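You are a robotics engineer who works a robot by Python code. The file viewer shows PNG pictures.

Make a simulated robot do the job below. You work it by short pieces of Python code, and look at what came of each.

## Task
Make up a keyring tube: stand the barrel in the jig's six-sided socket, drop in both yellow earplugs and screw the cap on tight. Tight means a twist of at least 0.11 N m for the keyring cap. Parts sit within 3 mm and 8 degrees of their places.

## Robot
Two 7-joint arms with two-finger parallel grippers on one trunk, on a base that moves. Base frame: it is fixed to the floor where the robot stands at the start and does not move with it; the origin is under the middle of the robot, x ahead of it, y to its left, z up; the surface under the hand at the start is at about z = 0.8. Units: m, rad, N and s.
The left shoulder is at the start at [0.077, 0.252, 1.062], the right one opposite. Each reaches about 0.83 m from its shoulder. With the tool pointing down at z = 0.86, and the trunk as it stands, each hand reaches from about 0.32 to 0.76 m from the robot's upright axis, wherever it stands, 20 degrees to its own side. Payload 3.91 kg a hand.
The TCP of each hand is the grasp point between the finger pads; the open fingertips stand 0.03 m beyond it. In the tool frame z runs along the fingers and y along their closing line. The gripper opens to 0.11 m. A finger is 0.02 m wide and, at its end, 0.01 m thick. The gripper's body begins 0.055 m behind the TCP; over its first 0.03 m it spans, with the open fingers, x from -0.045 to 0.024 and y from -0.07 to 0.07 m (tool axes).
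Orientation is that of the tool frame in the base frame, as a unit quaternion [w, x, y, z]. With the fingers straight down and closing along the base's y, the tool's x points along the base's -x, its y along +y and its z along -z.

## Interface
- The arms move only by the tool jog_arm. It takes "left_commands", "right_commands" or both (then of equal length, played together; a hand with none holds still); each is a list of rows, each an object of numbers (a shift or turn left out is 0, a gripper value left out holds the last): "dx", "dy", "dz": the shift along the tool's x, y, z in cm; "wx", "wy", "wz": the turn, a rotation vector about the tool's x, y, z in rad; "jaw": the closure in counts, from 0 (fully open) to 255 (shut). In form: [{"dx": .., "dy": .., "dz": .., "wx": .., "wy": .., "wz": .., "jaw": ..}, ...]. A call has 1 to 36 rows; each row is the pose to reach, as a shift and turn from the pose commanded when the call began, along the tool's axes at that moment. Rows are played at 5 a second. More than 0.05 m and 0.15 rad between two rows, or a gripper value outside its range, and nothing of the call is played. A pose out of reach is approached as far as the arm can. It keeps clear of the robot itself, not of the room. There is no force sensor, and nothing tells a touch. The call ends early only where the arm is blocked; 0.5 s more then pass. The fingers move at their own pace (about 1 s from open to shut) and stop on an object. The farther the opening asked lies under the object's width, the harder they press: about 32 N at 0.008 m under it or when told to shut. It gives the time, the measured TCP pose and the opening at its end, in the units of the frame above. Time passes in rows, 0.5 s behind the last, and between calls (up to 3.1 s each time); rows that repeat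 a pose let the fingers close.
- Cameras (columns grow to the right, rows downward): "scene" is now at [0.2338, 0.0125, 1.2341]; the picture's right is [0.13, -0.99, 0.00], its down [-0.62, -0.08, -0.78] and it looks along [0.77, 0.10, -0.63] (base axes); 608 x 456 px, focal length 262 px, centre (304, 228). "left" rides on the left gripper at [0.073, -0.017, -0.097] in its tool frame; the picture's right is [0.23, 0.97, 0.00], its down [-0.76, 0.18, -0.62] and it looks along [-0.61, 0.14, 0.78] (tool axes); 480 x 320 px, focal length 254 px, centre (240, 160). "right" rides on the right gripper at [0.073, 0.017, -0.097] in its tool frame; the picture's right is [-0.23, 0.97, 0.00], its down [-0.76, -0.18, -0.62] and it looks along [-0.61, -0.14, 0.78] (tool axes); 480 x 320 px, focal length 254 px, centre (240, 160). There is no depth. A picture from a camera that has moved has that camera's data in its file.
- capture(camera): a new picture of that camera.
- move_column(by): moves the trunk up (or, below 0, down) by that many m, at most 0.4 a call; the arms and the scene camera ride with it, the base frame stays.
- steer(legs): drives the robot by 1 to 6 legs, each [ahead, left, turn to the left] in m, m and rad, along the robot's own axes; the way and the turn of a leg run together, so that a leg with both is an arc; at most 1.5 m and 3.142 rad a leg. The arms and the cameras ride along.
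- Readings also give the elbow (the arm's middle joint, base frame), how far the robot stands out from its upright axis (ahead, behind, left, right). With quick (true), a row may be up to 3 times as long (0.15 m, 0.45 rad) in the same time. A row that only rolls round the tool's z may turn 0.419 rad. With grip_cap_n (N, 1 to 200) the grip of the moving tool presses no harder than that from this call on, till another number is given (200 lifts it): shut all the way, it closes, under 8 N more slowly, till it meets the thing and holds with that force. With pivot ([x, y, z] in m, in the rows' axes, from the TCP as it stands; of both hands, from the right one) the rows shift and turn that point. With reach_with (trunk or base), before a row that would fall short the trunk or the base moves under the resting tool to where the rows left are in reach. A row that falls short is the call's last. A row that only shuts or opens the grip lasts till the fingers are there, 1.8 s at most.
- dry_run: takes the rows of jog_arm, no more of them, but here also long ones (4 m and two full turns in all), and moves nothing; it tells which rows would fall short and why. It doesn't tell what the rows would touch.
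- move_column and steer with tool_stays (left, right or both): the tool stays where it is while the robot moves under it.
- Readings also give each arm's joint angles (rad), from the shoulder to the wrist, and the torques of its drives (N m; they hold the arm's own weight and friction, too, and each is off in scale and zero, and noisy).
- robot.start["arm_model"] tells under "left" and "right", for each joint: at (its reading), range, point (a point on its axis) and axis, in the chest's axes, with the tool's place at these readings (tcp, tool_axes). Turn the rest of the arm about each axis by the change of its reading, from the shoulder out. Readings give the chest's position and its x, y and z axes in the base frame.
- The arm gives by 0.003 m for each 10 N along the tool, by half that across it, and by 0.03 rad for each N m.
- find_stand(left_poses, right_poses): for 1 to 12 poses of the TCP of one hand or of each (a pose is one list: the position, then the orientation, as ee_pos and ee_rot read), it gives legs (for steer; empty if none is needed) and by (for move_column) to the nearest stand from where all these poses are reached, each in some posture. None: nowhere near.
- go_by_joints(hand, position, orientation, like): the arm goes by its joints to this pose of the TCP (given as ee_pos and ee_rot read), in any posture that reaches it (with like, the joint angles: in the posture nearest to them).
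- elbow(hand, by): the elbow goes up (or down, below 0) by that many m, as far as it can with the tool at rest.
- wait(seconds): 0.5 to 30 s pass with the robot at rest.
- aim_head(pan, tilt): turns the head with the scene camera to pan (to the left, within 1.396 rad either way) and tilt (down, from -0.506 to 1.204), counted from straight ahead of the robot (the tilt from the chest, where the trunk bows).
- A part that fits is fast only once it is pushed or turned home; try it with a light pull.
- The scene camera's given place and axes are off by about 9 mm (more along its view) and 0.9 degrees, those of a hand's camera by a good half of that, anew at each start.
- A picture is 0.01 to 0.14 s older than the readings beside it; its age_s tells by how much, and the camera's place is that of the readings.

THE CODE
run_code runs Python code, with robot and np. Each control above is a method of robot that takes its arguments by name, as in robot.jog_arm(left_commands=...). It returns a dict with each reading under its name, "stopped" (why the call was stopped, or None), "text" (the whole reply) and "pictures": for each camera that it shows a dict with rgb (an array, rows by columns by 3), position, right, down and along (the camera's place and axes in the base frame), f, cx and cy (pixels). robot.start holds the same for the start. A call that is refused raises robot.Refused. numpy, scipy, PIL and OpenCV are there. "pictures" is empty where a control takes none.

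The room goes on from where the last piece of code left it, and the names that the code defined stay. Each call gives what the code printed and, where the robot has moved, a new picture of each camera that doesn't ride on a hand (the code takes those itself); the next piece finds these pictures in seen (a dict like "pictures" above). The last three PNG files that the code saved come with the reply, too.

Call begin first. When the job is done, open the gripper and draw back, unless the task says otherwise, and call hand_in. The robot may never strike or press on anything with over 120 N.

Request:
begin()

```text
The code runs in /workdir/runs/start0.
clock: 0.0
left_ee_pos: [0.3417, 0.3473, 1.0733]
left_ee_rot: [0.001, -0.001, 1.0, 0.0]
left_opening: 0.1097
left_joint angles: [0.492, 2.002, 0.567, 2.196, 2.203, -1.674, 0.801]
left_joint torques: [7.75, 10.79, 5.9, -3.12, 0.07, 0.15, -0.08]
left_elbow: [0.1136, 0.5441, 1.2142]
right_ee_pos: [0.4319, 0.0123, 1.1411]
right_ee_rot: [0.0, 0.0, 1.0, 0.0]
right_opening: 0.11
right_joint angles: [2.496, 0.105, -1.183, 1.457, 1.916, -2.011, 1.503]
right_joint torques: [18.04, 3.22, 7.01, -0.9, 0.21, -0.35, 0.05]
right_elbow: [0.3844, -0.2587, 1.191]
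trunk travel left (down, up): [-0.325, 0.189]
robot x, y, heading: [0.0005, -0.0012, -0.002]
stands out: [0.483, 0.311, 0.627, 0.329]
chest position: [0.0602, -0.0005, 1.0723]
chest axes: [[0.8457, 0.0, -0.5337], [0.0, 1.0, 0.0], [0.5337, 0.0, 0.8457]]
head pan, tilt: [0.131, 0.675]
at 0 s; pictures: scene
```

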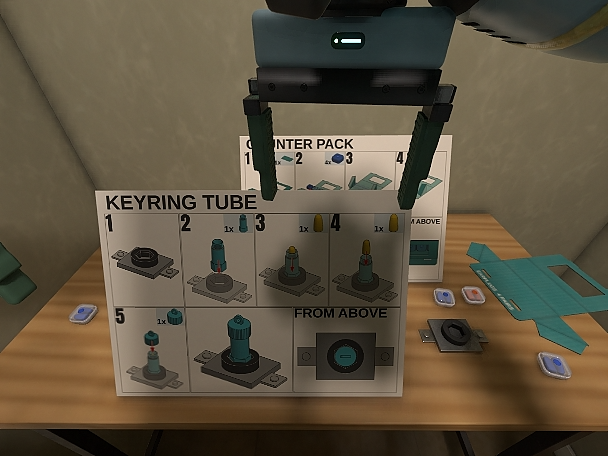

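```python
from PIL import Image
import json
print(robot.start.keys())
print(robot.start['arm_model'])
def save(p,name,s=2):
    im=Image.fromarray(p['rgb']); im=im.resize((im.width*s,im.height*s),Image.LANCZOS); im.save(name)
for c in ['left','right','scene']:
    r=robot.capture(camera=c)
    p=r['pictures'][c]
    print(c,{k:v for k,v in p.items() if k!='rgb'})
    save(p,c+'.png')
print(r['text'])
```

```text
dict_keys(['stopped', 'text', 'clock', 'left_ee_pos', 'left_ee_rot', 'left_opening', 'left_joint angles', 'left_joint torques', 'left_elbow', 'right_ee_pos', 'right_ee_rot', 'right_opening', 'right_joint angles', 'right_joint torques', 'right_elbow', 'trunk travel left (down, up)', 'robot x, y, heading', 'stands out', 'chest position', 'chest axes', 'head pan, tilt', 'pictures', 'arm_model'])
{'left': {'at': [0.49166, 2.00259, 0.56793, 2.1951, 2.20348, -1.67342, 0.80146], 'range': [[-1.15192, 2.96706], [-0.40143, 2.56563], [-2.56563, 2.56563], [0.03491, 2.51327], [-2.86234, 2.86234], [-2.00713, 2.00713], [-3.00197, 3.00197]], 'point': [[0.02, 0.182, 0.0], [0.02, 0.252, 0.0], [0.0003, 0.3427, 0.0368], [-0.0304, 0.5475, 0.1476], [0.026, 0.4955, 0.2161], [0.137, 0.3465, 0.3115], [0.1664, 0.3465, 0.265]], 'axis': [[0.0, -1.0, 0.0], [0.8816, 0.0, 0.4721], [0.1976, -0.9082, -0.369], [0.8356, 0.3528, -0.421], [-0.5313, 0.7135, -0.4567], [-0.6064, -0.6968, -0.3831], [-0.534, -0.0001, 0.8455]], 'slides': [False, False, False, False, False, False, False], 'tcp': [0.2385, 0.3465, 0.1508], 'tool_axes': [[-0.8455, -0.0015, -0.534], [-0.0014, 1.0, -0.0007], [0.534, 0.0001, -0.8455]]}, 'right': {'at': [2.49652, 0.10472, -1.18316, 1.45718, 1.91655, -2.0101, 1.5022], 'range': [[-1.15192, 2.96706], [-0.40143, 2.56563], [-2.56563, 2.56563], [0.03491, 2.51327], [-2.86234, 2.86234],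 [-2.00713, 2.00713], [-3.00197, 3.00197]], 'point': [[0.02, -0.182, 0.0], [0.02, -0.252, 0.0], [0.0797, -0.2624, 0.0793], [0.2117, -0.2592, 0.2736], [0.2132, -0.1766, 0.3349], [0.1767, 0.012, 0.4169], [0.2061, 0.012, 0.3704]], 'axis': [[0.0, -1.0, 0.0], [0.7991, 0.0, -0.6012], [0.5979, -0.1045, 0.7947], [-0.7636, -0.3759, 0.525], [-0.1745, 0.903, 0.3927], [0.8437, -0.0685, 0.5324], [0.5337, 0.0, -0.8457]], 'slides': [False, False, False, False, False, False, False], 'tcp': [0.2781, 0.012, 0.2562], 'tool_axes': [[-0.8457, 0.0, -0.5337], [0.0, 1.0, -0.0001], [0.5337, 0.0, -0.8457]]}}
left {'position': array([0.2681, 0.3302, 1.1688]), 'right': array([-2.285e-01,  9.735e-01, -4.000e-04]), 'down': array([0.7608, 0.1789, 0.6239]), 'along': array([ 0.6074,  0.1423, -0.7816]), 'f': 254.5, 'cx': 240.0, 'cy': 160.0, 'age_s': 0.041}
right {'position': array([0.3582, 0.029 , 1.2403]), 'right': array([ 2.273e-01,  9.739e-01, -8.000e-04]), 'down': array([ 0.7614, -0.1772,  0.6236]), 'along': array([ 0.6072, -0.1424, -0.7817]), 'f': 254.5, 'cx': 240.0, 'cy': 160.0, 'age_s': 0.031}
scene {'position': array([0.2338, 0.0125, 1.2341]), 'right': array([ 0.1298, -0.9915,  0.    ]), 'down': array([-0.6202, -0.0812, -0.7802]), 'along': array([ 0.7736,  0.1013, -0.6255]), 'f': 262.1, 'cx': 304.0, 'cy': 228.0, 'age_s': 0.052}
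taken
at 0 s; pictures: left.png, right.png, scene.png
```

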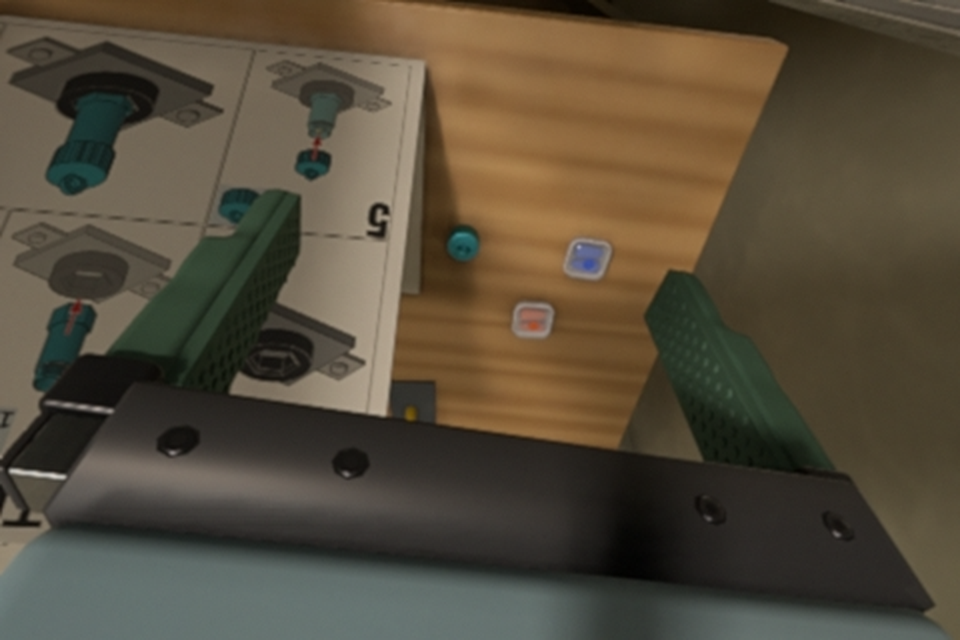

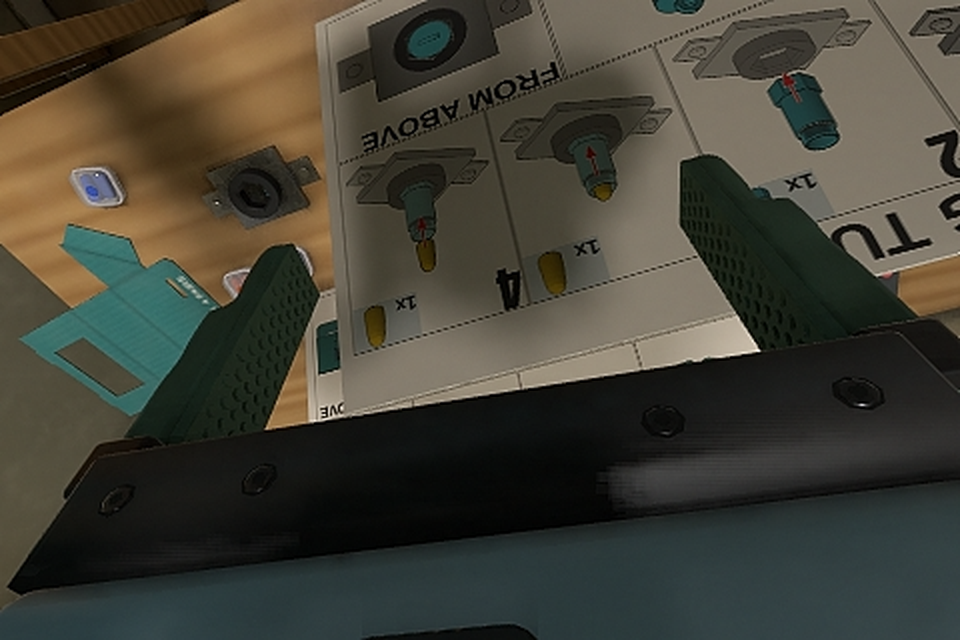

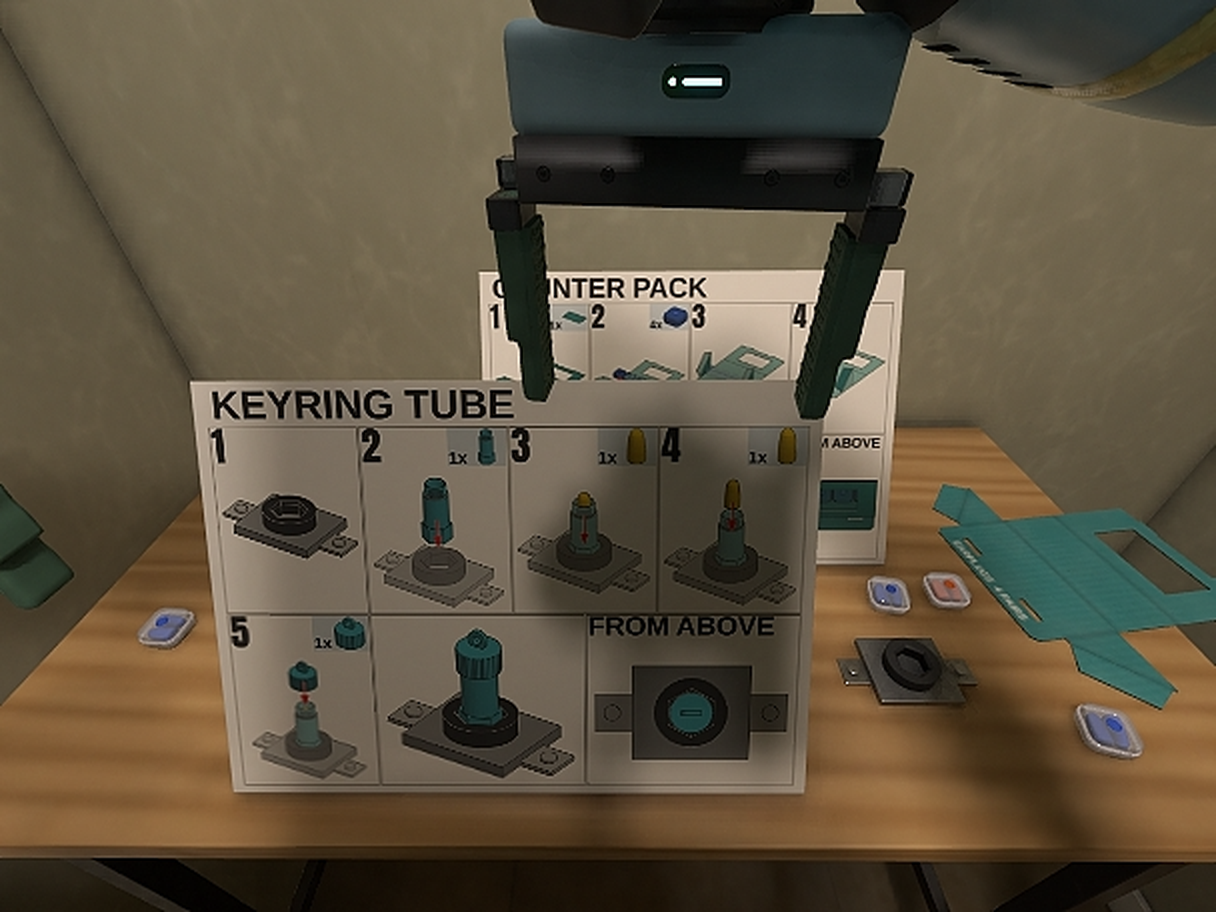

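```python
from scipy.spatial.transform import Rotation as Rot
import cv2
np.set_printoptions(precision=4,suppress=True)
def ray(p,u,v):
    d=p['along']+p['right']*(u-p['cx'])/p['f']+p['down']*(v-p['cy'])/p['f']
    return np.array(p['position']),d/np.linalg.norm(d)
def onz(p,u,v,z=0.8):
    o,d=ray(p,u,v); return o+d*(z-o[2])/d[2]
def proj(p,X):
    d=np.array(X)-p['position']; z=d@p['along']
    return np.array([p['cx']+p['f']*(d@p['right'])/z,p['cy']+p['f']*(d@p['down'])/z])
def tri(obs):
    A=np.zeros((3,3));b=np.zeros(3)
    for p,u,v in obs:
        o,d=ray(p,u,v);M=np.eye(3)-np.outer(d,d);A+=M;b+=M@o
    X=np.linalg.solve(A,b)
    return X,[np.round(proj(p,X)-[u,v],1) for p,u,v in obs]
def cap(c): return robot.capture(camera=c)['pictures'][c]
S=cap('scene');L=cap('left');R=cap('right')
for n,(u,v) in dict(cardBL=(117,396),cardBR=(402,396),jig=(455,335),card2BR=(442,282),tableFL=(0,424),tableFR=(608,428),tableBR=(490,214),blueL=(83,314),blueR=(554,365)).items(): print(n,onz(S,u,v))
for n,(u,v) in dict(cap=(231,122),blue=(294,129),red=(266,160),plug=(205,207),cardB=(213,30),foot=(210,146),corner=(393,22)).items(): print(n,onz(L,u,v))
print('jig',onz(R,127,96),tri([(R,127,96),(S,455,330)]))
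print(tri([(R,49,93),(S,554,365)]))
print(tri([(L,294,129),(S,83,314)]))
print(tri([(L,213,30),(S,117,396)]))
print('topR',tri([(R,171,205),(S,412,190)]))
```

```text
cardBL [0.3431 0.3043 0.8   ]
cardBR [ 0.3976 -0.1115  0.8   ]
jig [ 0.5075 -0.2188  0.8   ]
card2BR [ 0.6281 -0.229   0.8   ]
tableFL [0.291 0.44  0.8  ]
tableFR [ 0.3941 -0.3824  0.8   ]
tableBR [ 0.9021 -0.4321  0.8   ]
blueL [0.4607 0.461  0.8   ]
blueR [ 0.4746 -0.3601  0.8   ]
cap [0.4797 0.3644 0.8   ]
blue [0.4686 0.4708 0.8   ]
red [0.5437 0.4443 0.8   ]
plug [0.6994 0.3531 0.8   ]
cardB [0.3496 0.3126 0.8   ]
foot [0.5359 0.3382 0.8   ]
corner [0.287  0.5378 0.8   ]
jig [ 0.5059 -0.2199  0.8   ] (array([ 0.495 , -0.2023,  0.8336]), [array([-0.7,  0.4]), array([-0.8,  0.2])])
(array([ 0.4641, -0.3427,  0.8177]), [array([-1. ,  0.5]), array([-1.3,  0.3])])
(array([0.4705, 0.4743, 0.789 ]), [array([ 0.4, -2.1]), array([ 0.8, -1.9])])
(array([0.349 , 0.3123, 0.7886]), [array([ 0.5, -2.4]), array([ 1.2, -2.3])])
topR (array([ 0.5348, -0.0846,  1.066 ]), [array([ 0.1, -0. ]), array([ 0.1, -0. ])])
at 0 s; pictures: none, as the robot has not moved
```

```python
r=robot.move_column(by=0.18)
print(r['text'])
for c in ['left','right','scene']:
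    p=cap(c); save(p,c+'.png'); globals()[c[0].upper()+'1']=p
```

```text
clock: 2.8
left_ee_pos: [0.3441, 0.3462, 1.2516]
left_ee_rot: [-0.003, -0.001, 1.0, -0.001]
left_opening: 0.1097
left_joint angles: [-0.019, 2.25, 0.429, 2.011, 2.253, -1.447, 0.611]
left_joint torques: [10.44, 9.75, 6.71, -3.85, 0.16, 0.08, -0.11]
left_elbow: [0.0793, 0.5027, 1.4625]
right_ee_pos: [0.4324, 0.012, 1.3197]
right_ee_rot: [0.0, -0.001, 1.0, -0.001]
right_opening: 0.11
right_joint angles: [2.077, 0.056, -1.234, 1.216, 1.792, -2.009, 1.267]
right_joint torques: [19.36, 2.73, 6.8, 0.24, 0.27, -0.43, 0.06]
right_elbow: [0.3224, -0.2429, 1.374]
trunk travel left (down, up): [-0.505, 0.009]
robot x, y, heading: [0.0006, -0.0012, -0.002]
stands out: [0.48, 0.28, 0.585, 0.317]
chest position: [-0.0052, 0.0005, 1.255]
chest axes: [[0.9863, -0.0001, -0.1648], [0.0001, 1.0, -0.0002], [0.1648, 0.0002, 0.9863]]
head pan, tilt: [0.131, 0.675]
at 3 s; pictures: scene, left.png, right.png, scene.png
```

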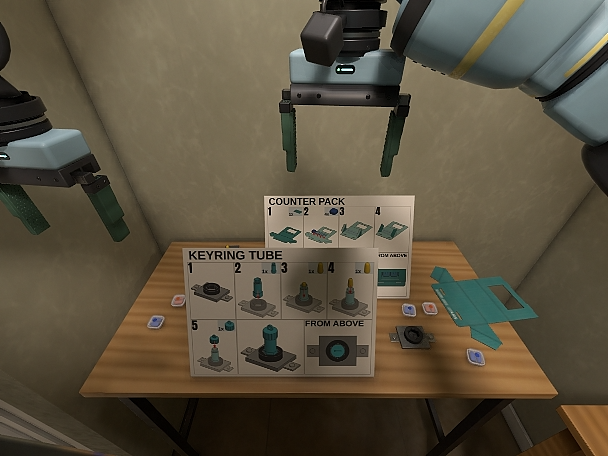

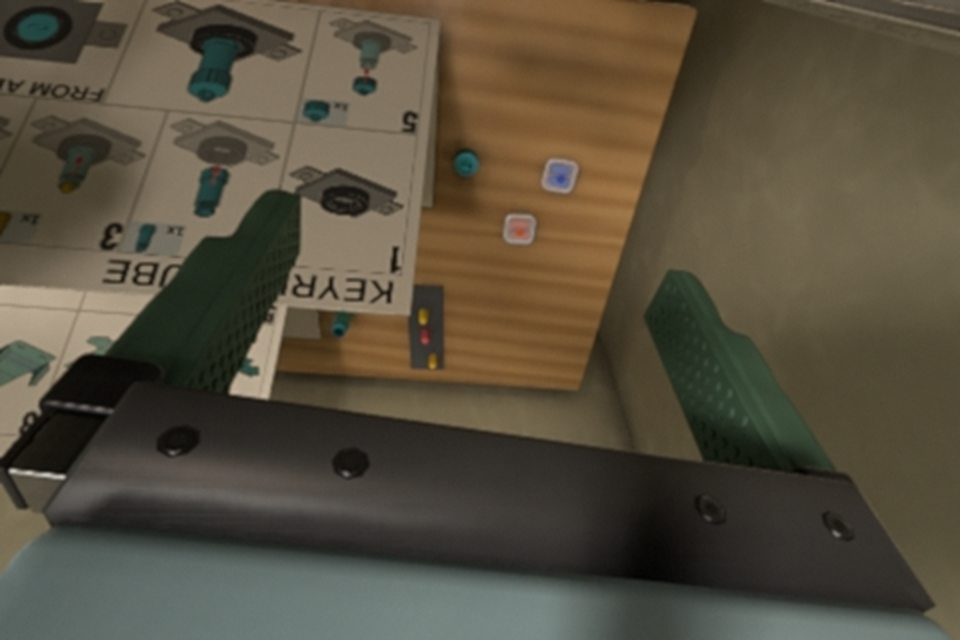

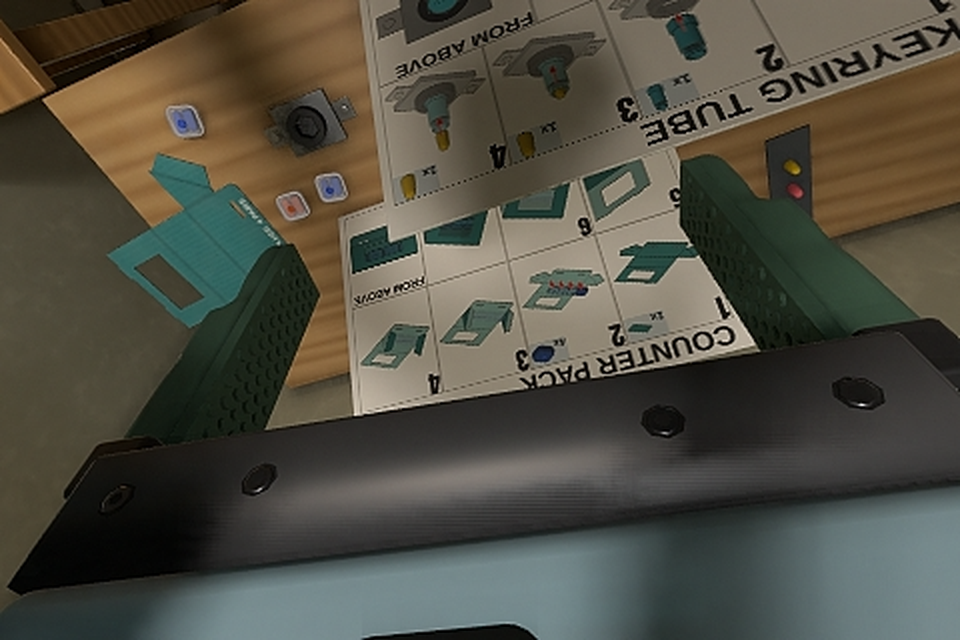

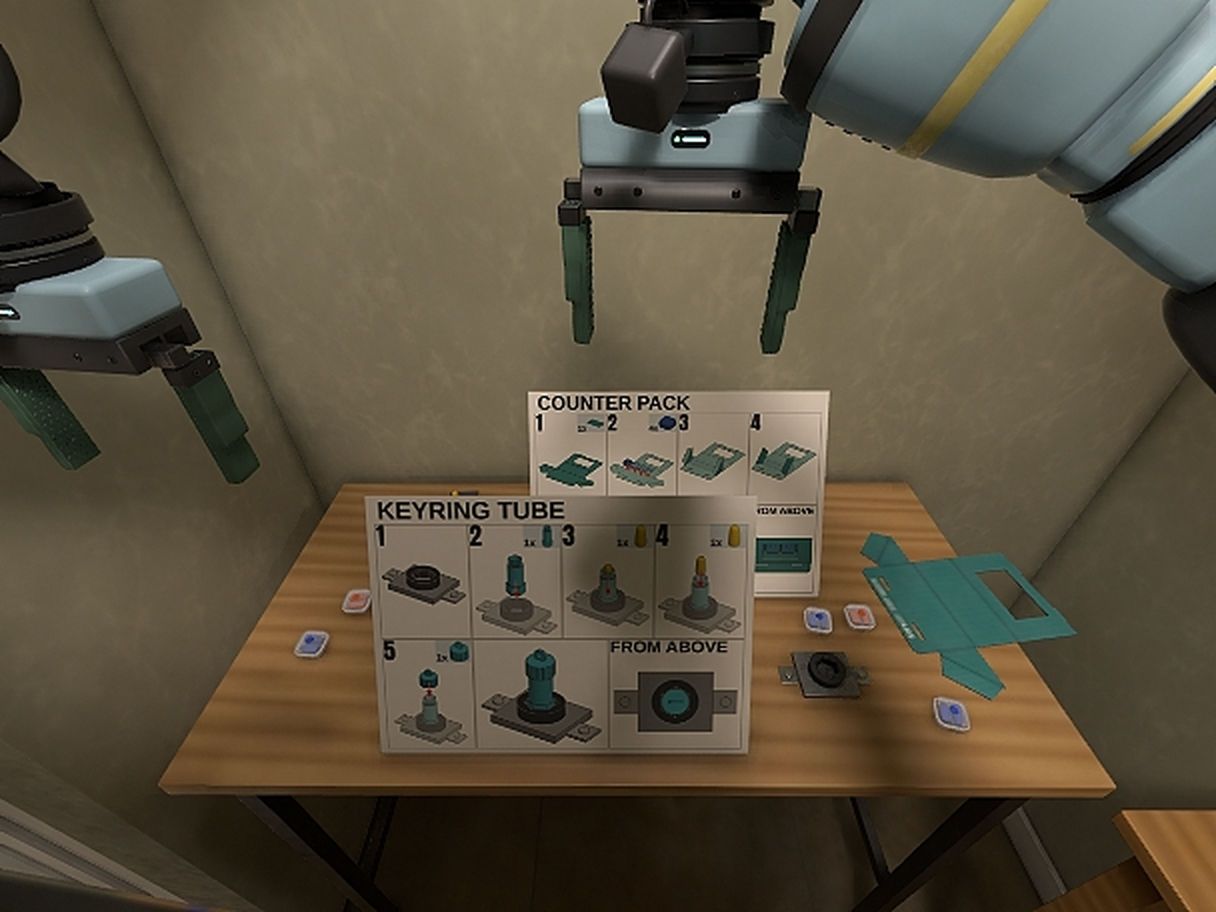

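```python
print(S1['position'],L1['position'],R1['position'])
h=lambda u,v:(u/2,v/2)
for n,uv in dict(cap=(466,163),barrel=(342,318),p1=(423,316),red=(425,337),p2=(432,362),tBL=(579,389),tFL=(696,6),foot=(432,206),foot2=(318,338),cardBL=(440,19)).items(): print(n,onz(L1,*h(*uv)))
print('c1 TL',tri([(L1,*h(411,314)),(S1,*h(365,497)),(S,96,190)]))
print('c1 TR',tri([(R1,*h(392,237)),(S1,*h(757,496))]))
print('c1 BL',tri([(L1,*h(440,19)),(S1,*h(381,753)),(L,213,30)]))
print('c2 TR',tri([(S,452,135),(S1,*h(829,391))]))
print('c2 TL',tri([(S,240,135),(S1,*h(528,391))]))
print('c2 BR',tri([(R1,*h(339,217)),(S1,*h(819,597))]))
print('jig',tri([(R1,*h(305,124)),(S1,*h(826,668)),(R,127,96)]))
print('p1',tri([(R1,*h(792,168)),(L1,*h(423,316))]))
print('red',tri([(R1,*h(795,190)),(L1,*h(425,337))]))
for n,uv in dict(FL=(160,787),FR=(1115,788),BL=(343,484),BR=(906,483),t2=(1117,812)).items(): print(n,onz(S1,*h(*uv)))
```

```text
[0.1195 0.0127 1.4385] [0.2703 0.3305 1.3486] [0.3598 0.0302 1.4176]
cap [0.4802 0.3641 0.8   ]
barrel [0.7314 0.2451 0.8   ]
p1 [0.7026 0.3524 0.8   ]
red [0.739  0.3612 0.8   ]
p2 [0.7842 0.3791 0.8   ]
tBL [0.7883 0.6088 0.8   ]
tFL [0.2864 0.5393 0.8   ]
foot [0.5395 0.3364 0.8   ]
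foot2 [0.7755 0.2145 0.8   ]
cardBL [0.3508 0.3111 0.8   ]
c1 TL (array([0.5035, 0.3324, 1.0487]), [array([-0.4, -1.8]), array([-0.7, -2.6]), array([0.9, 2.3])])
c1 TR (array([ 0.5407, -0.0879,  1.0583]), [array([-1.7,  0.8]), array([-1.4,  0.3])])
c1 BL (array([0.3516, 0.3118, 0.7762]), [array([ 1. , -1.3]), array([ 1.6, -2.6]), array([ 0.6, -2.4])])
c2 TR (array([ 0.7714, -0.2063,  1.0577]), [array([1.1, 0.4]), array([-0.7, -0.4])])
c2 TL (array([0.714 , 0.1995, 1.0596]), [array([-0.6,  0.2]), array([ 0.4, -0.2])])
c2 BR (array([ 0.6307, -0.2339,  0.7878]), [array([-0.8,  0.4]), array([-0.8,  0.1])])
jig (array([ 0.5004, -0.2133,  0.8139]), [array([-0.2,  0.8]), array([-0.9,  0.2]), array([-0.9, -0.3])])
p1 (array([0.6883, 0.3501, 0.8113]), [array([1.1, 1.5]), array([-0.4, -1.7])])
red (array([0.7198, 0.3579, 0.8139]), [array([1.5, 2. ]), array([-0.5, -2.2])])
FL [0.2735 0.5248 0.8   ]
FR [ 0.4073 -0.5058  0.8   ]
BL [0.7637 0.5842 0.8   ]
BR [ 0.8998 -0.4344  0.8   ]
t2 [ 0.383  -0.4939  0.8   ]
at 3 s; pictures: none, as the robot has not moved
```

```python
ims=[]
PS=[]
for pan,tilt in [(1.2,0.9),(-1.2,0.9)]:
    r=robot.aim_head(pan=pan,tilt=tilt); p=cap('scene'); PS.append(p); ims.append(p['rgb'])
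r=robot.aim_head(pan=0,tilt=1.2); p=cap('scene'); PS.append(p)
for i,p in enumerate(PS): save(p,f'h{i}.png')
```

```text
at 9 s; pictures: scene, h0.png, h1.png, h2.png
```

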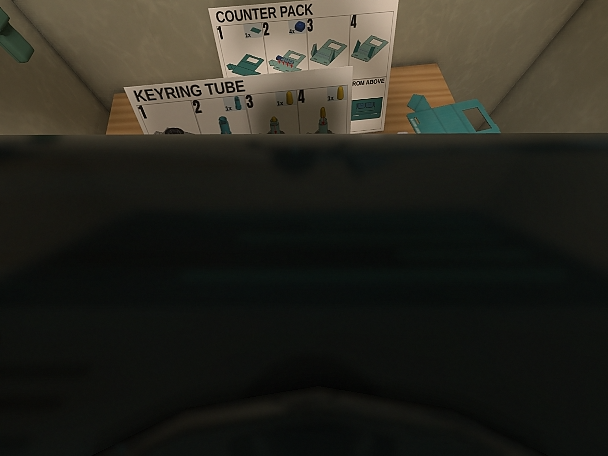

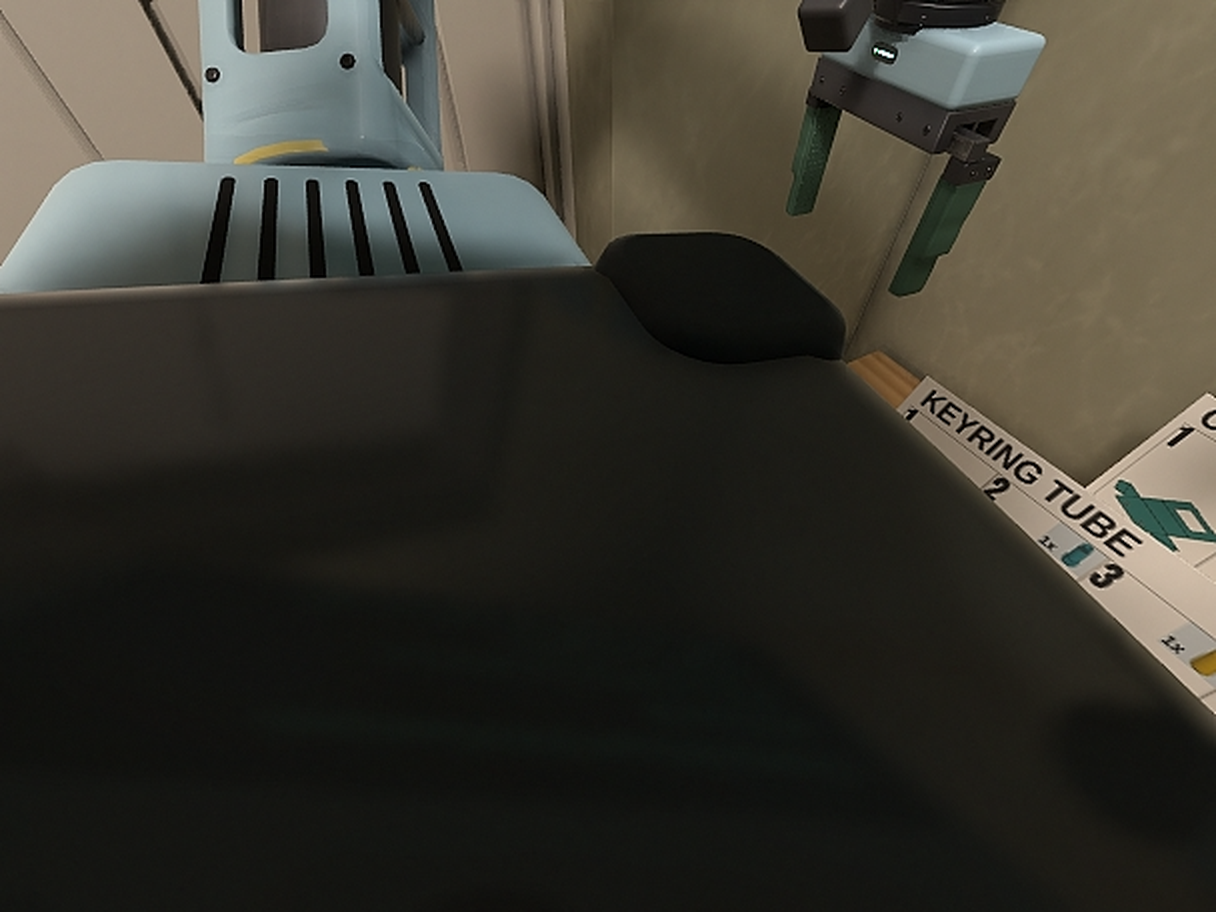

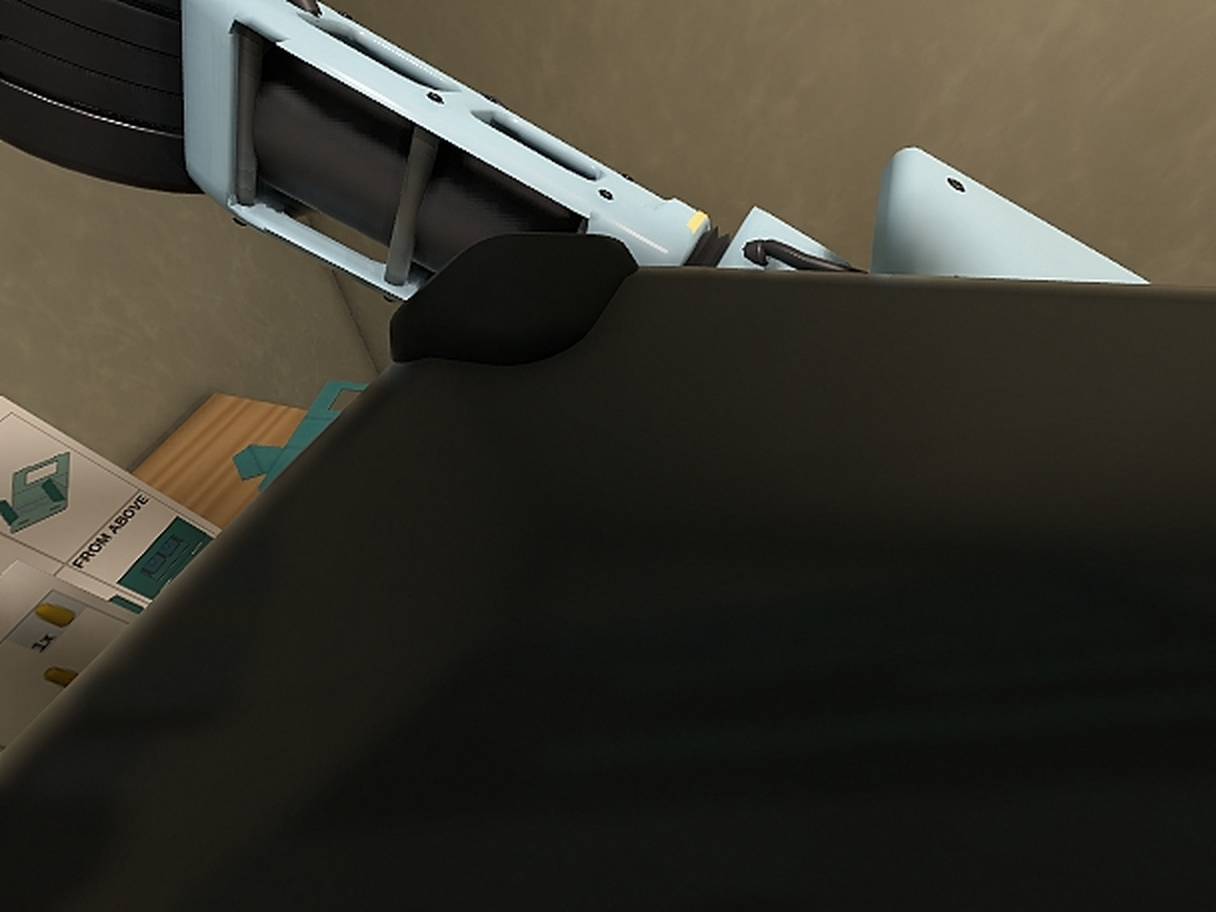

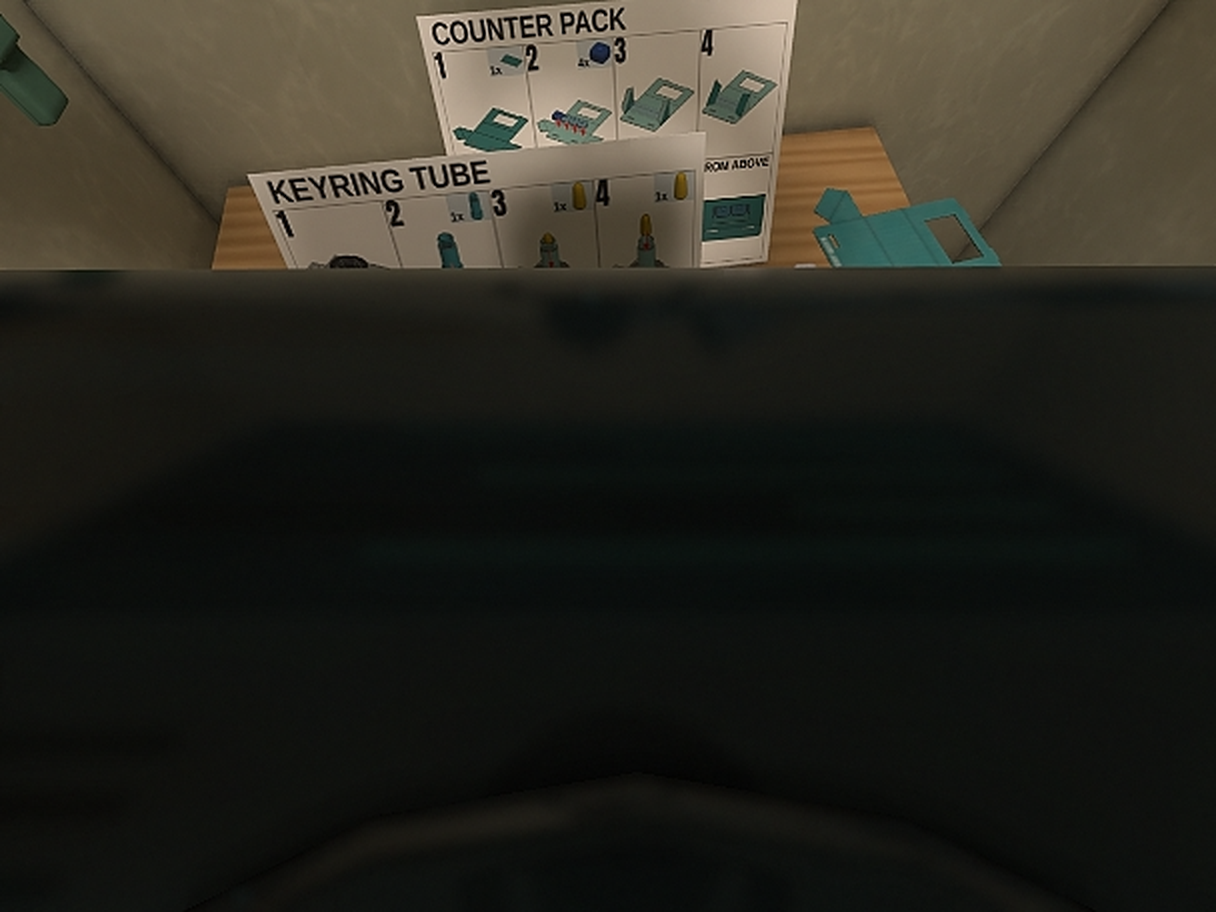

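```python
PS=[]
for pan,tilt in [(0.8,0.4),(-0.8,0.4)]:
    r=robot.aim_head(pan=pan,tilt=tilt); p=cap('scene'); PS.append(p)
r=robot.aim_head(pan=0.0,tilt=0.6)
for i,p in enumerate(PS): save(p,f'h{i}.png')
print('corner L floor',onz(L1,299,170,0), onz(L1,318,225,0))
def vline(obs):
    A=[];b=[]
    for p,u,v in obs:
        o,d=ray(p,u,v); n=np.array([-d[1],d[0]]);n/=np.linalg.norm(n);A.append(n);b.append(n@o[:2])
    return np.linalg.lstsq(np.array(A),np.array(b),rcond=None)[0]
print(vline([(S1,110,150),(L1,315,215)]))
print(onz(S1,524,445,0),onz(S1,505,410,0),onz(S1,30,385,0),onz(S1,115,456,0))
```

```text
corner L floor [1.2982 0.9948 0.    ] [1.8363 1.3765 0.    ]
[0.7784 0.6697]
[ 0.5352 -0.8906  0.    ] [ 0.6628 -0.8691  0.    ] [0.4684 1.4453 0.    ] [0.2728 0.8346 0.    ]
at 14 s; pictures: scene, h0.png, h1.png
```

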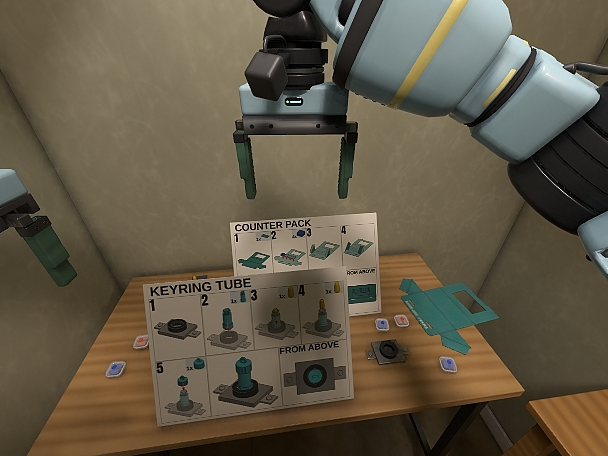

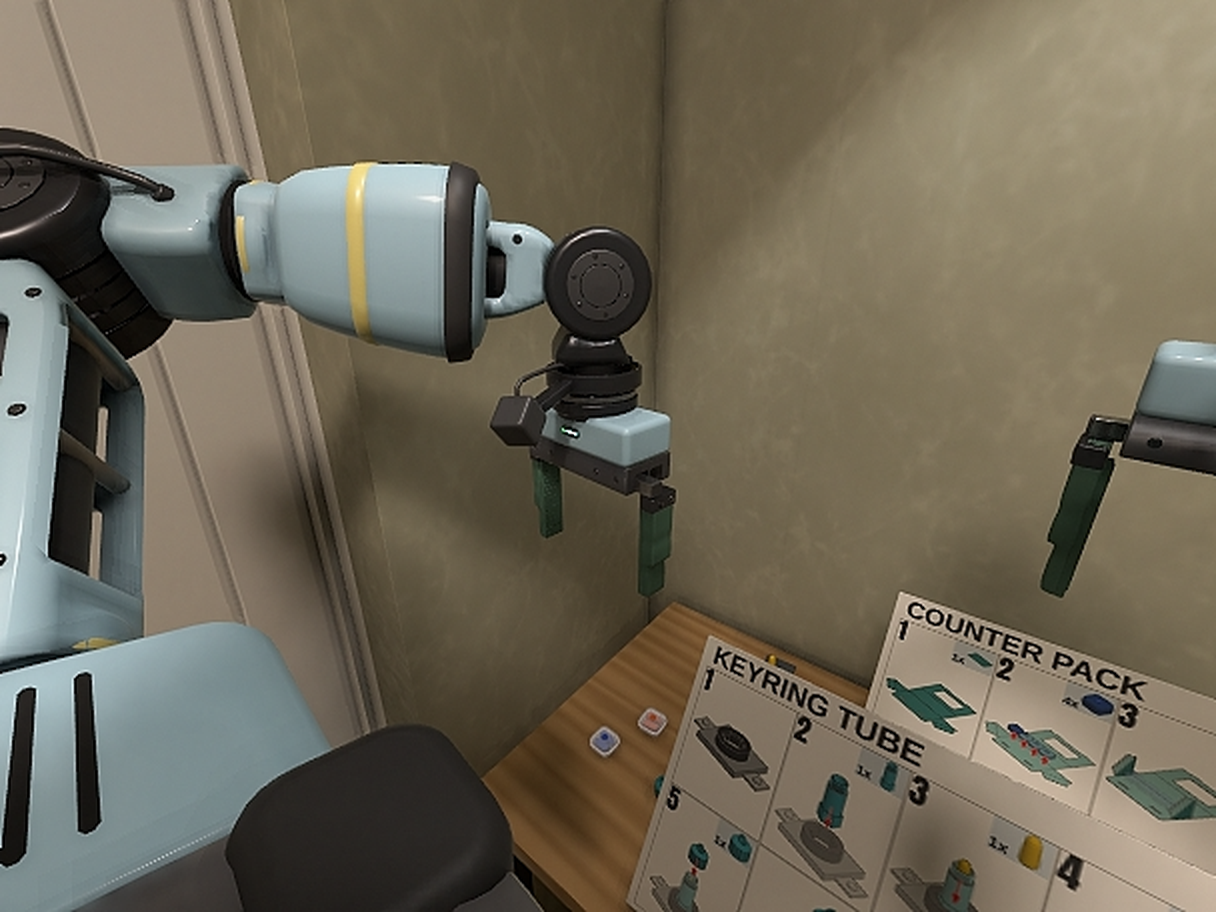

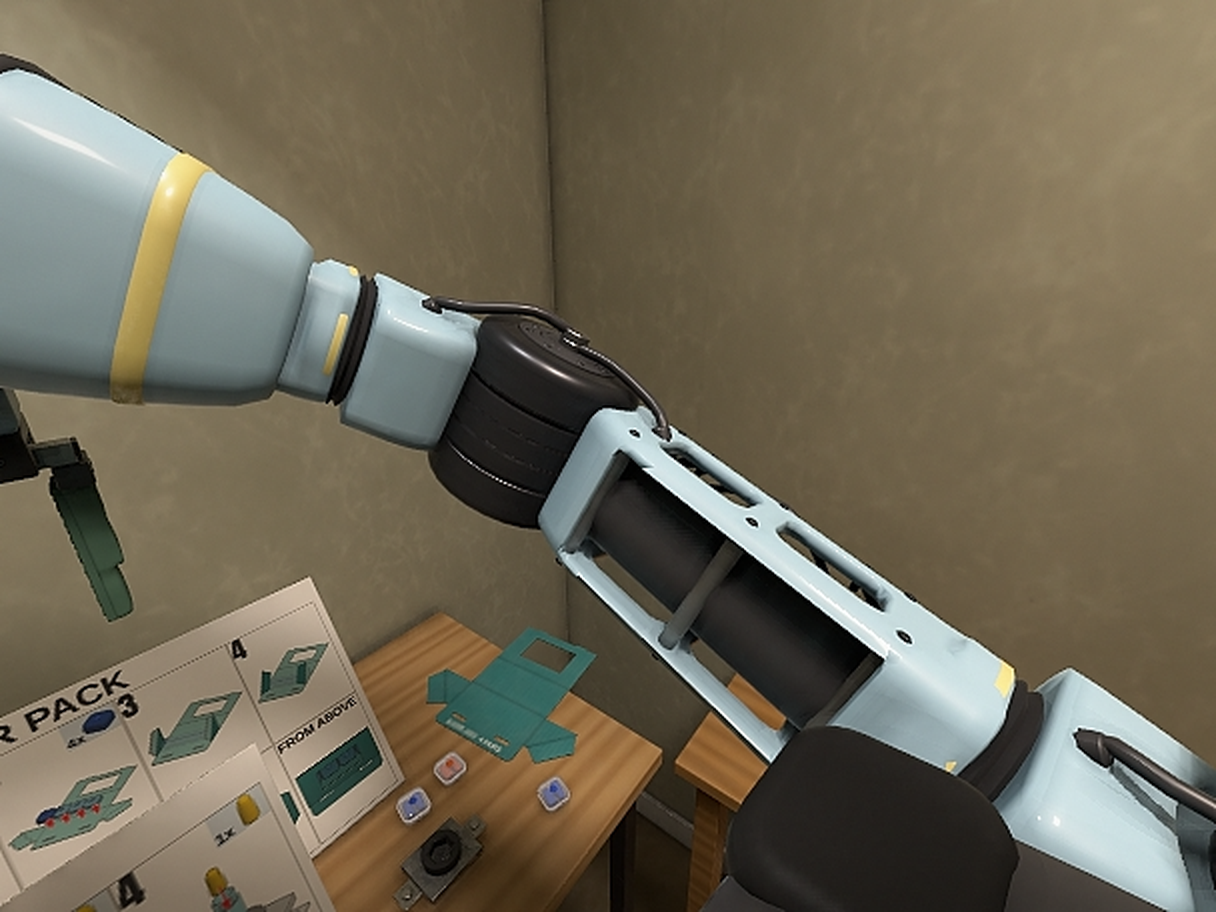

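```python
def plane_line(p,uvs):
    out=[]
    for u,v in uvs:
        o,d=ray(p,u,v); out.append(np.degrees(np.arctan2(d[1],d[0])))
    return o[:2],np.round(out,2)
print(plane_line(PS[0],[(333,5),(329,150),(324,305)]))
print(plane_line(S1,[(62,50),(110,150),(160,250)]))
print(plane_line(S,[(3,5),(50,95),(96,182)]))
print(plane_line(L1,[(299,170),(315,215)]))
print(vline([(PS[0],329,150),(S,50,95),(L1,315,215),(L1,299,170)]))
print('right',plane_line(PS[1],[(272,5),(277,150),(283,310)]))
print(plane_line(S1,[(600,190),(530,280)]))
Image.fromarray(np.clip(L1['rgb'].astype(float)*1.8,0,255).astype(np.uint8)).resize((1440,960),Image.LANCZOS).save('a.png')
Image.fromarray(np.clip(L['rgb'].astype(float)*1.8,0,255).astype(np.uint8)).resize((1440,960),Image.LANCZOS).save('b.png')
```

```text
(array([0.0957, 0.0748]), array([40.73, 40.52, 40.37]))
(array([0.1195, 0.0127]), array([44.92, 44.92, 44.54]))
(array([0.2338, 0.0125]), array([48.65, 48.9 , 49.18]))
(array([0.2703, 0.3305]), array([32.87, 33.73]))
[0.8311 0.6996]
right (array([ 0.0958, -0.0747]), array([-40.17, -40.06, -40.01]))
(array([0.1195, 0.0127]), array([-44.93, -45.32]))
at 14 s; pictures: a.png, b.png
```

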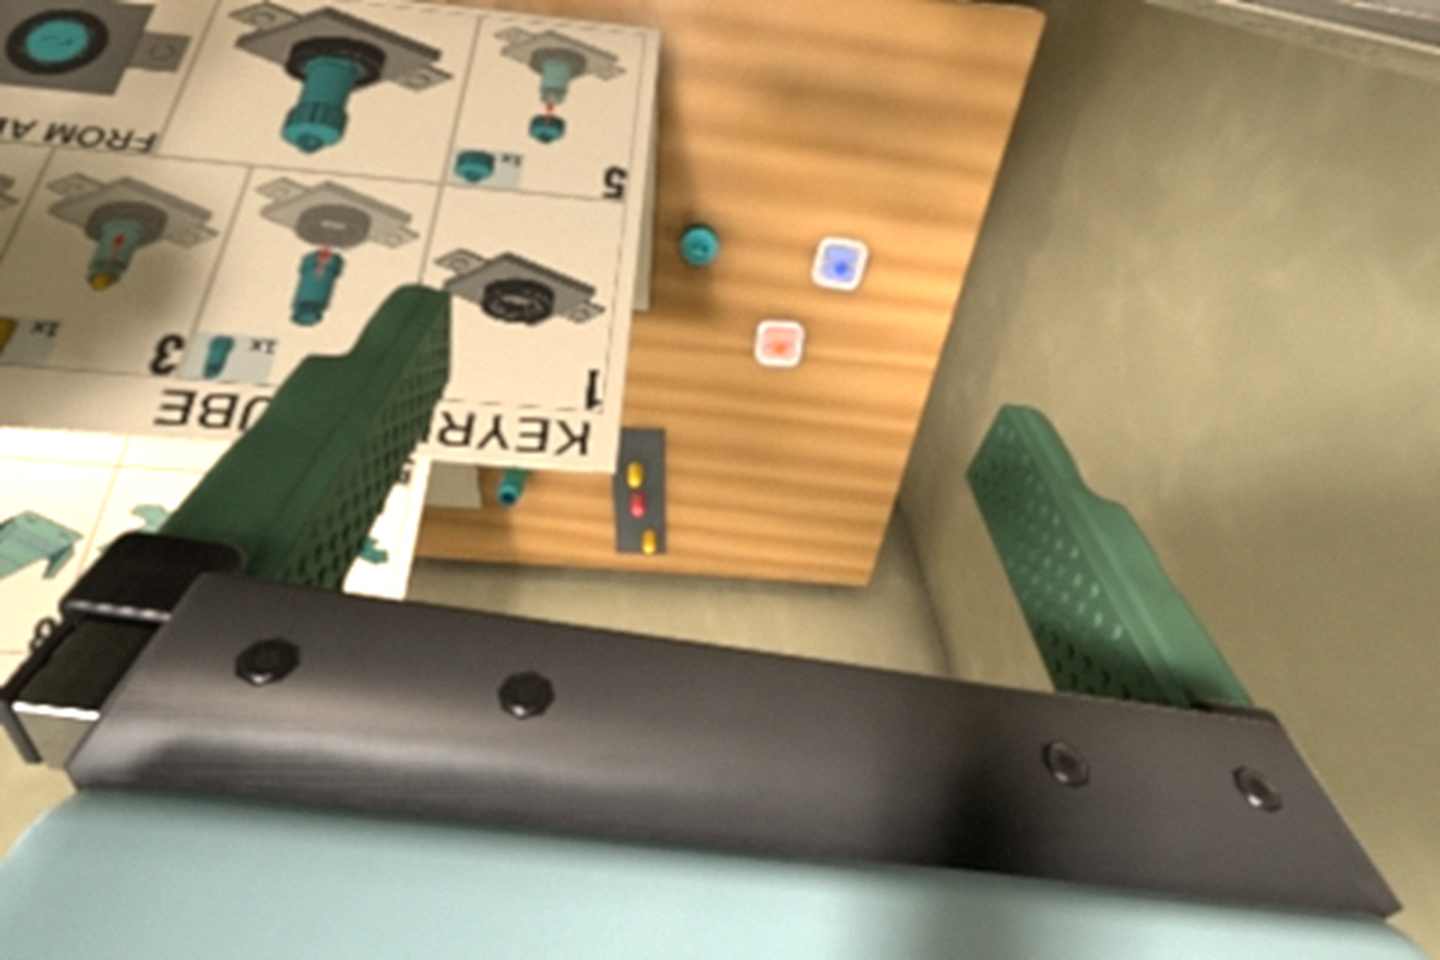

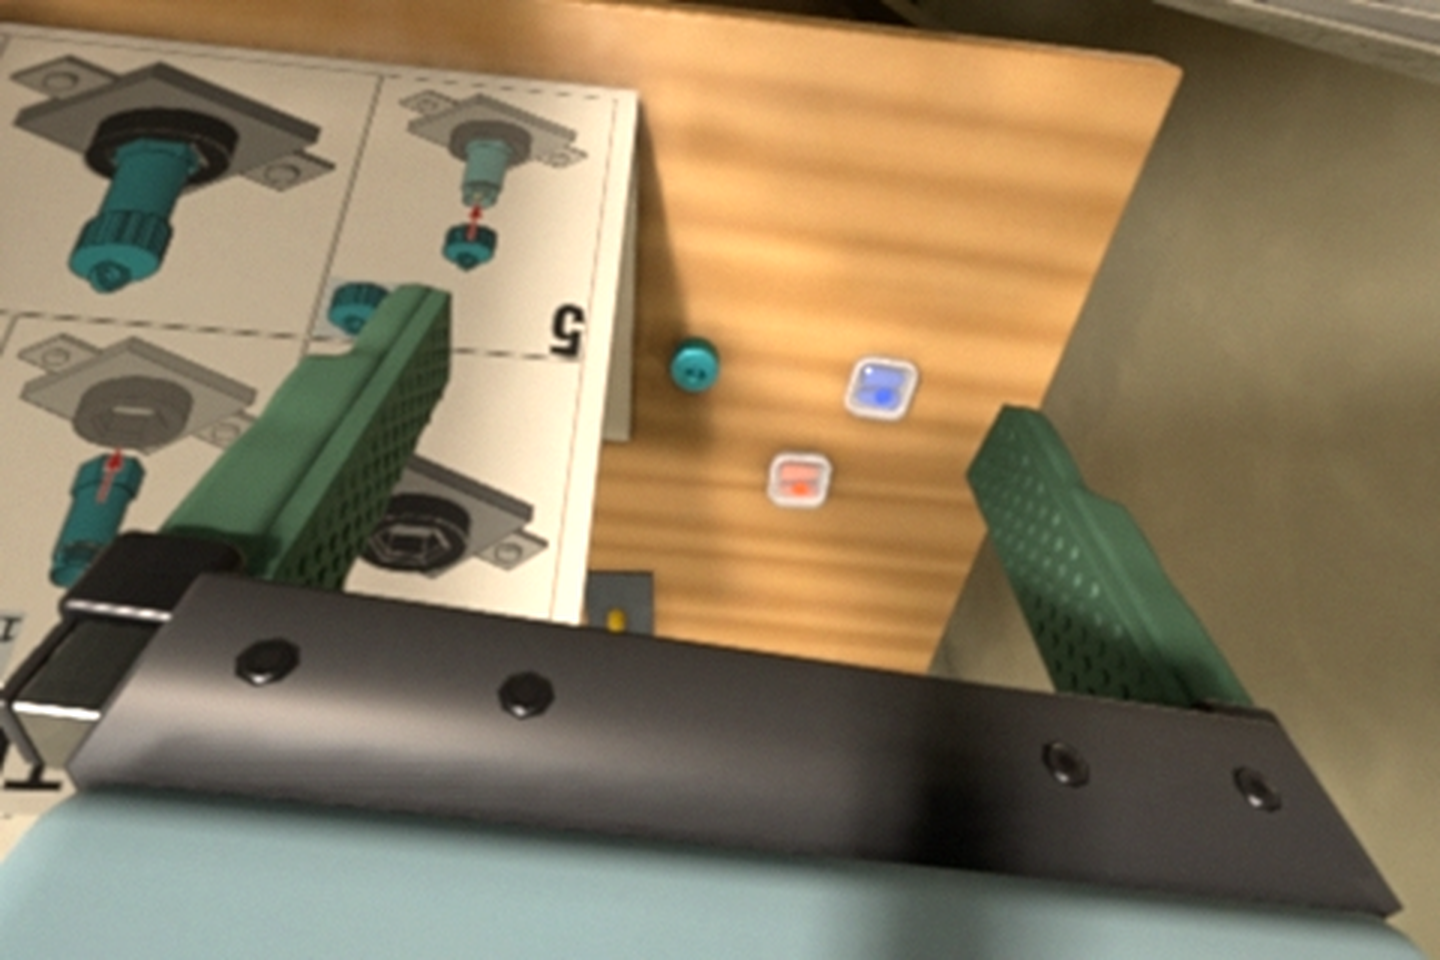

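```python
print(plane_line(L,[(1160/3,0),(480,80/3)]),plane_line(L1,[(1080/3,0),(480,80/3)]),plane_line(PS[0],[(232/2,0),(385/2,720/2)]),plane_line(S1,[(0,372),(80,430)]))
print(vline([(L,430,12),(L1,420,13),(PS[0],192,360),(PS[0],116,0)]))
AM=robot.start['arm_model']
def fk(hand,q,chest_p,chest_ax):
    m=AM[hand]; C=np.array(chest_ax).T
    Rr=np.eye(3);t=np.zeros(3);pts=[];axs=[]
    for i in range(7):
        P=Rr@np.array(m['point'][i])+t; a=Rr@np.array(m['axis'][i]); a/=np.linalg.norm(a)
        Q=Rot.from_rotvec(a*(q[i]-m['at'][i])).as_matrix()
        Rr=Q@Rr; t=Q@(t-P)+P; pts.append(C@P+chest_p); axs.append(C@a)
    tcp=C@(Rr@np.array(m['tcp'])+t)+chest_p
    Rt=C@Rr@np.array(m['tool_axes']).T
    return np.array(pts),np.array(axs),tcp,Rt
r=robot.wait(seconds=0.5)
for hnd in ['left','right']:
    pts,axs,tcp,Rt=fk(hnd,r[hnd+'_joint angles'],np.array(r['chest position']),r['chest axes'])
    print(pts,tcp,Rt,r[hnd+'_ee_pos'],r[hnd+'_elbow'])
```

```text
(array([0.2681, 0.3302]), array([90.25, 90.4 ])) (array([0.2703, 0.3305]), array([88.3, 90.8])) (array([0.0957, 0.0748]), array([75.42, 76.22])) (array([0.1195, 0.0127]), array([76.88, 78.31]))
[0.2673 0.756 ]
[[0.011  0.1818 1.2524]
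 [0.011  0.2518 1.2524]
 [0.0222 0.3296 1.314 ]
 [0.0769 0.5033 1.4623]
 [0.1722 0.4652 1.4691]
 [0.3422 0.3465 1.4436]
 [0.3421 0.3465 1.3886]] [0.3418 0.3463 1.2535] [[-1.     -0.0014 -0.0017]
 [-0.0013  1.     -0.0014]
 [ 0.0017 -0.0013 -1.    ]] [0.3423, 0.3461, 1.2528] [0.0802, 0.5044, 1.4625]
[[ 0.011  -0.1822  1.2524]
 [ 0.011  -0.2522  1.2524]
 [ 0.1048 -0.2578  1.2861]
 [ 0.3219 -0.2426  1.3747]
 [ 0.3752 -0.1688  1.4227]
 [ 0.4308  0.0118  1.5115]
 [ 0.4311  0.0117  1.4565]] [0.4316 0.0114 1.3215] [[-1.     -0.0008  0.0046]
 [-0.0007  1.     -0.0022]
 [-0.0045 -0.0023 -1.    ]] [0.4319, 0.0123, 1.3219] [0.3207, -0.2432, 1.3726]
at 15 s; pictures: scene
```

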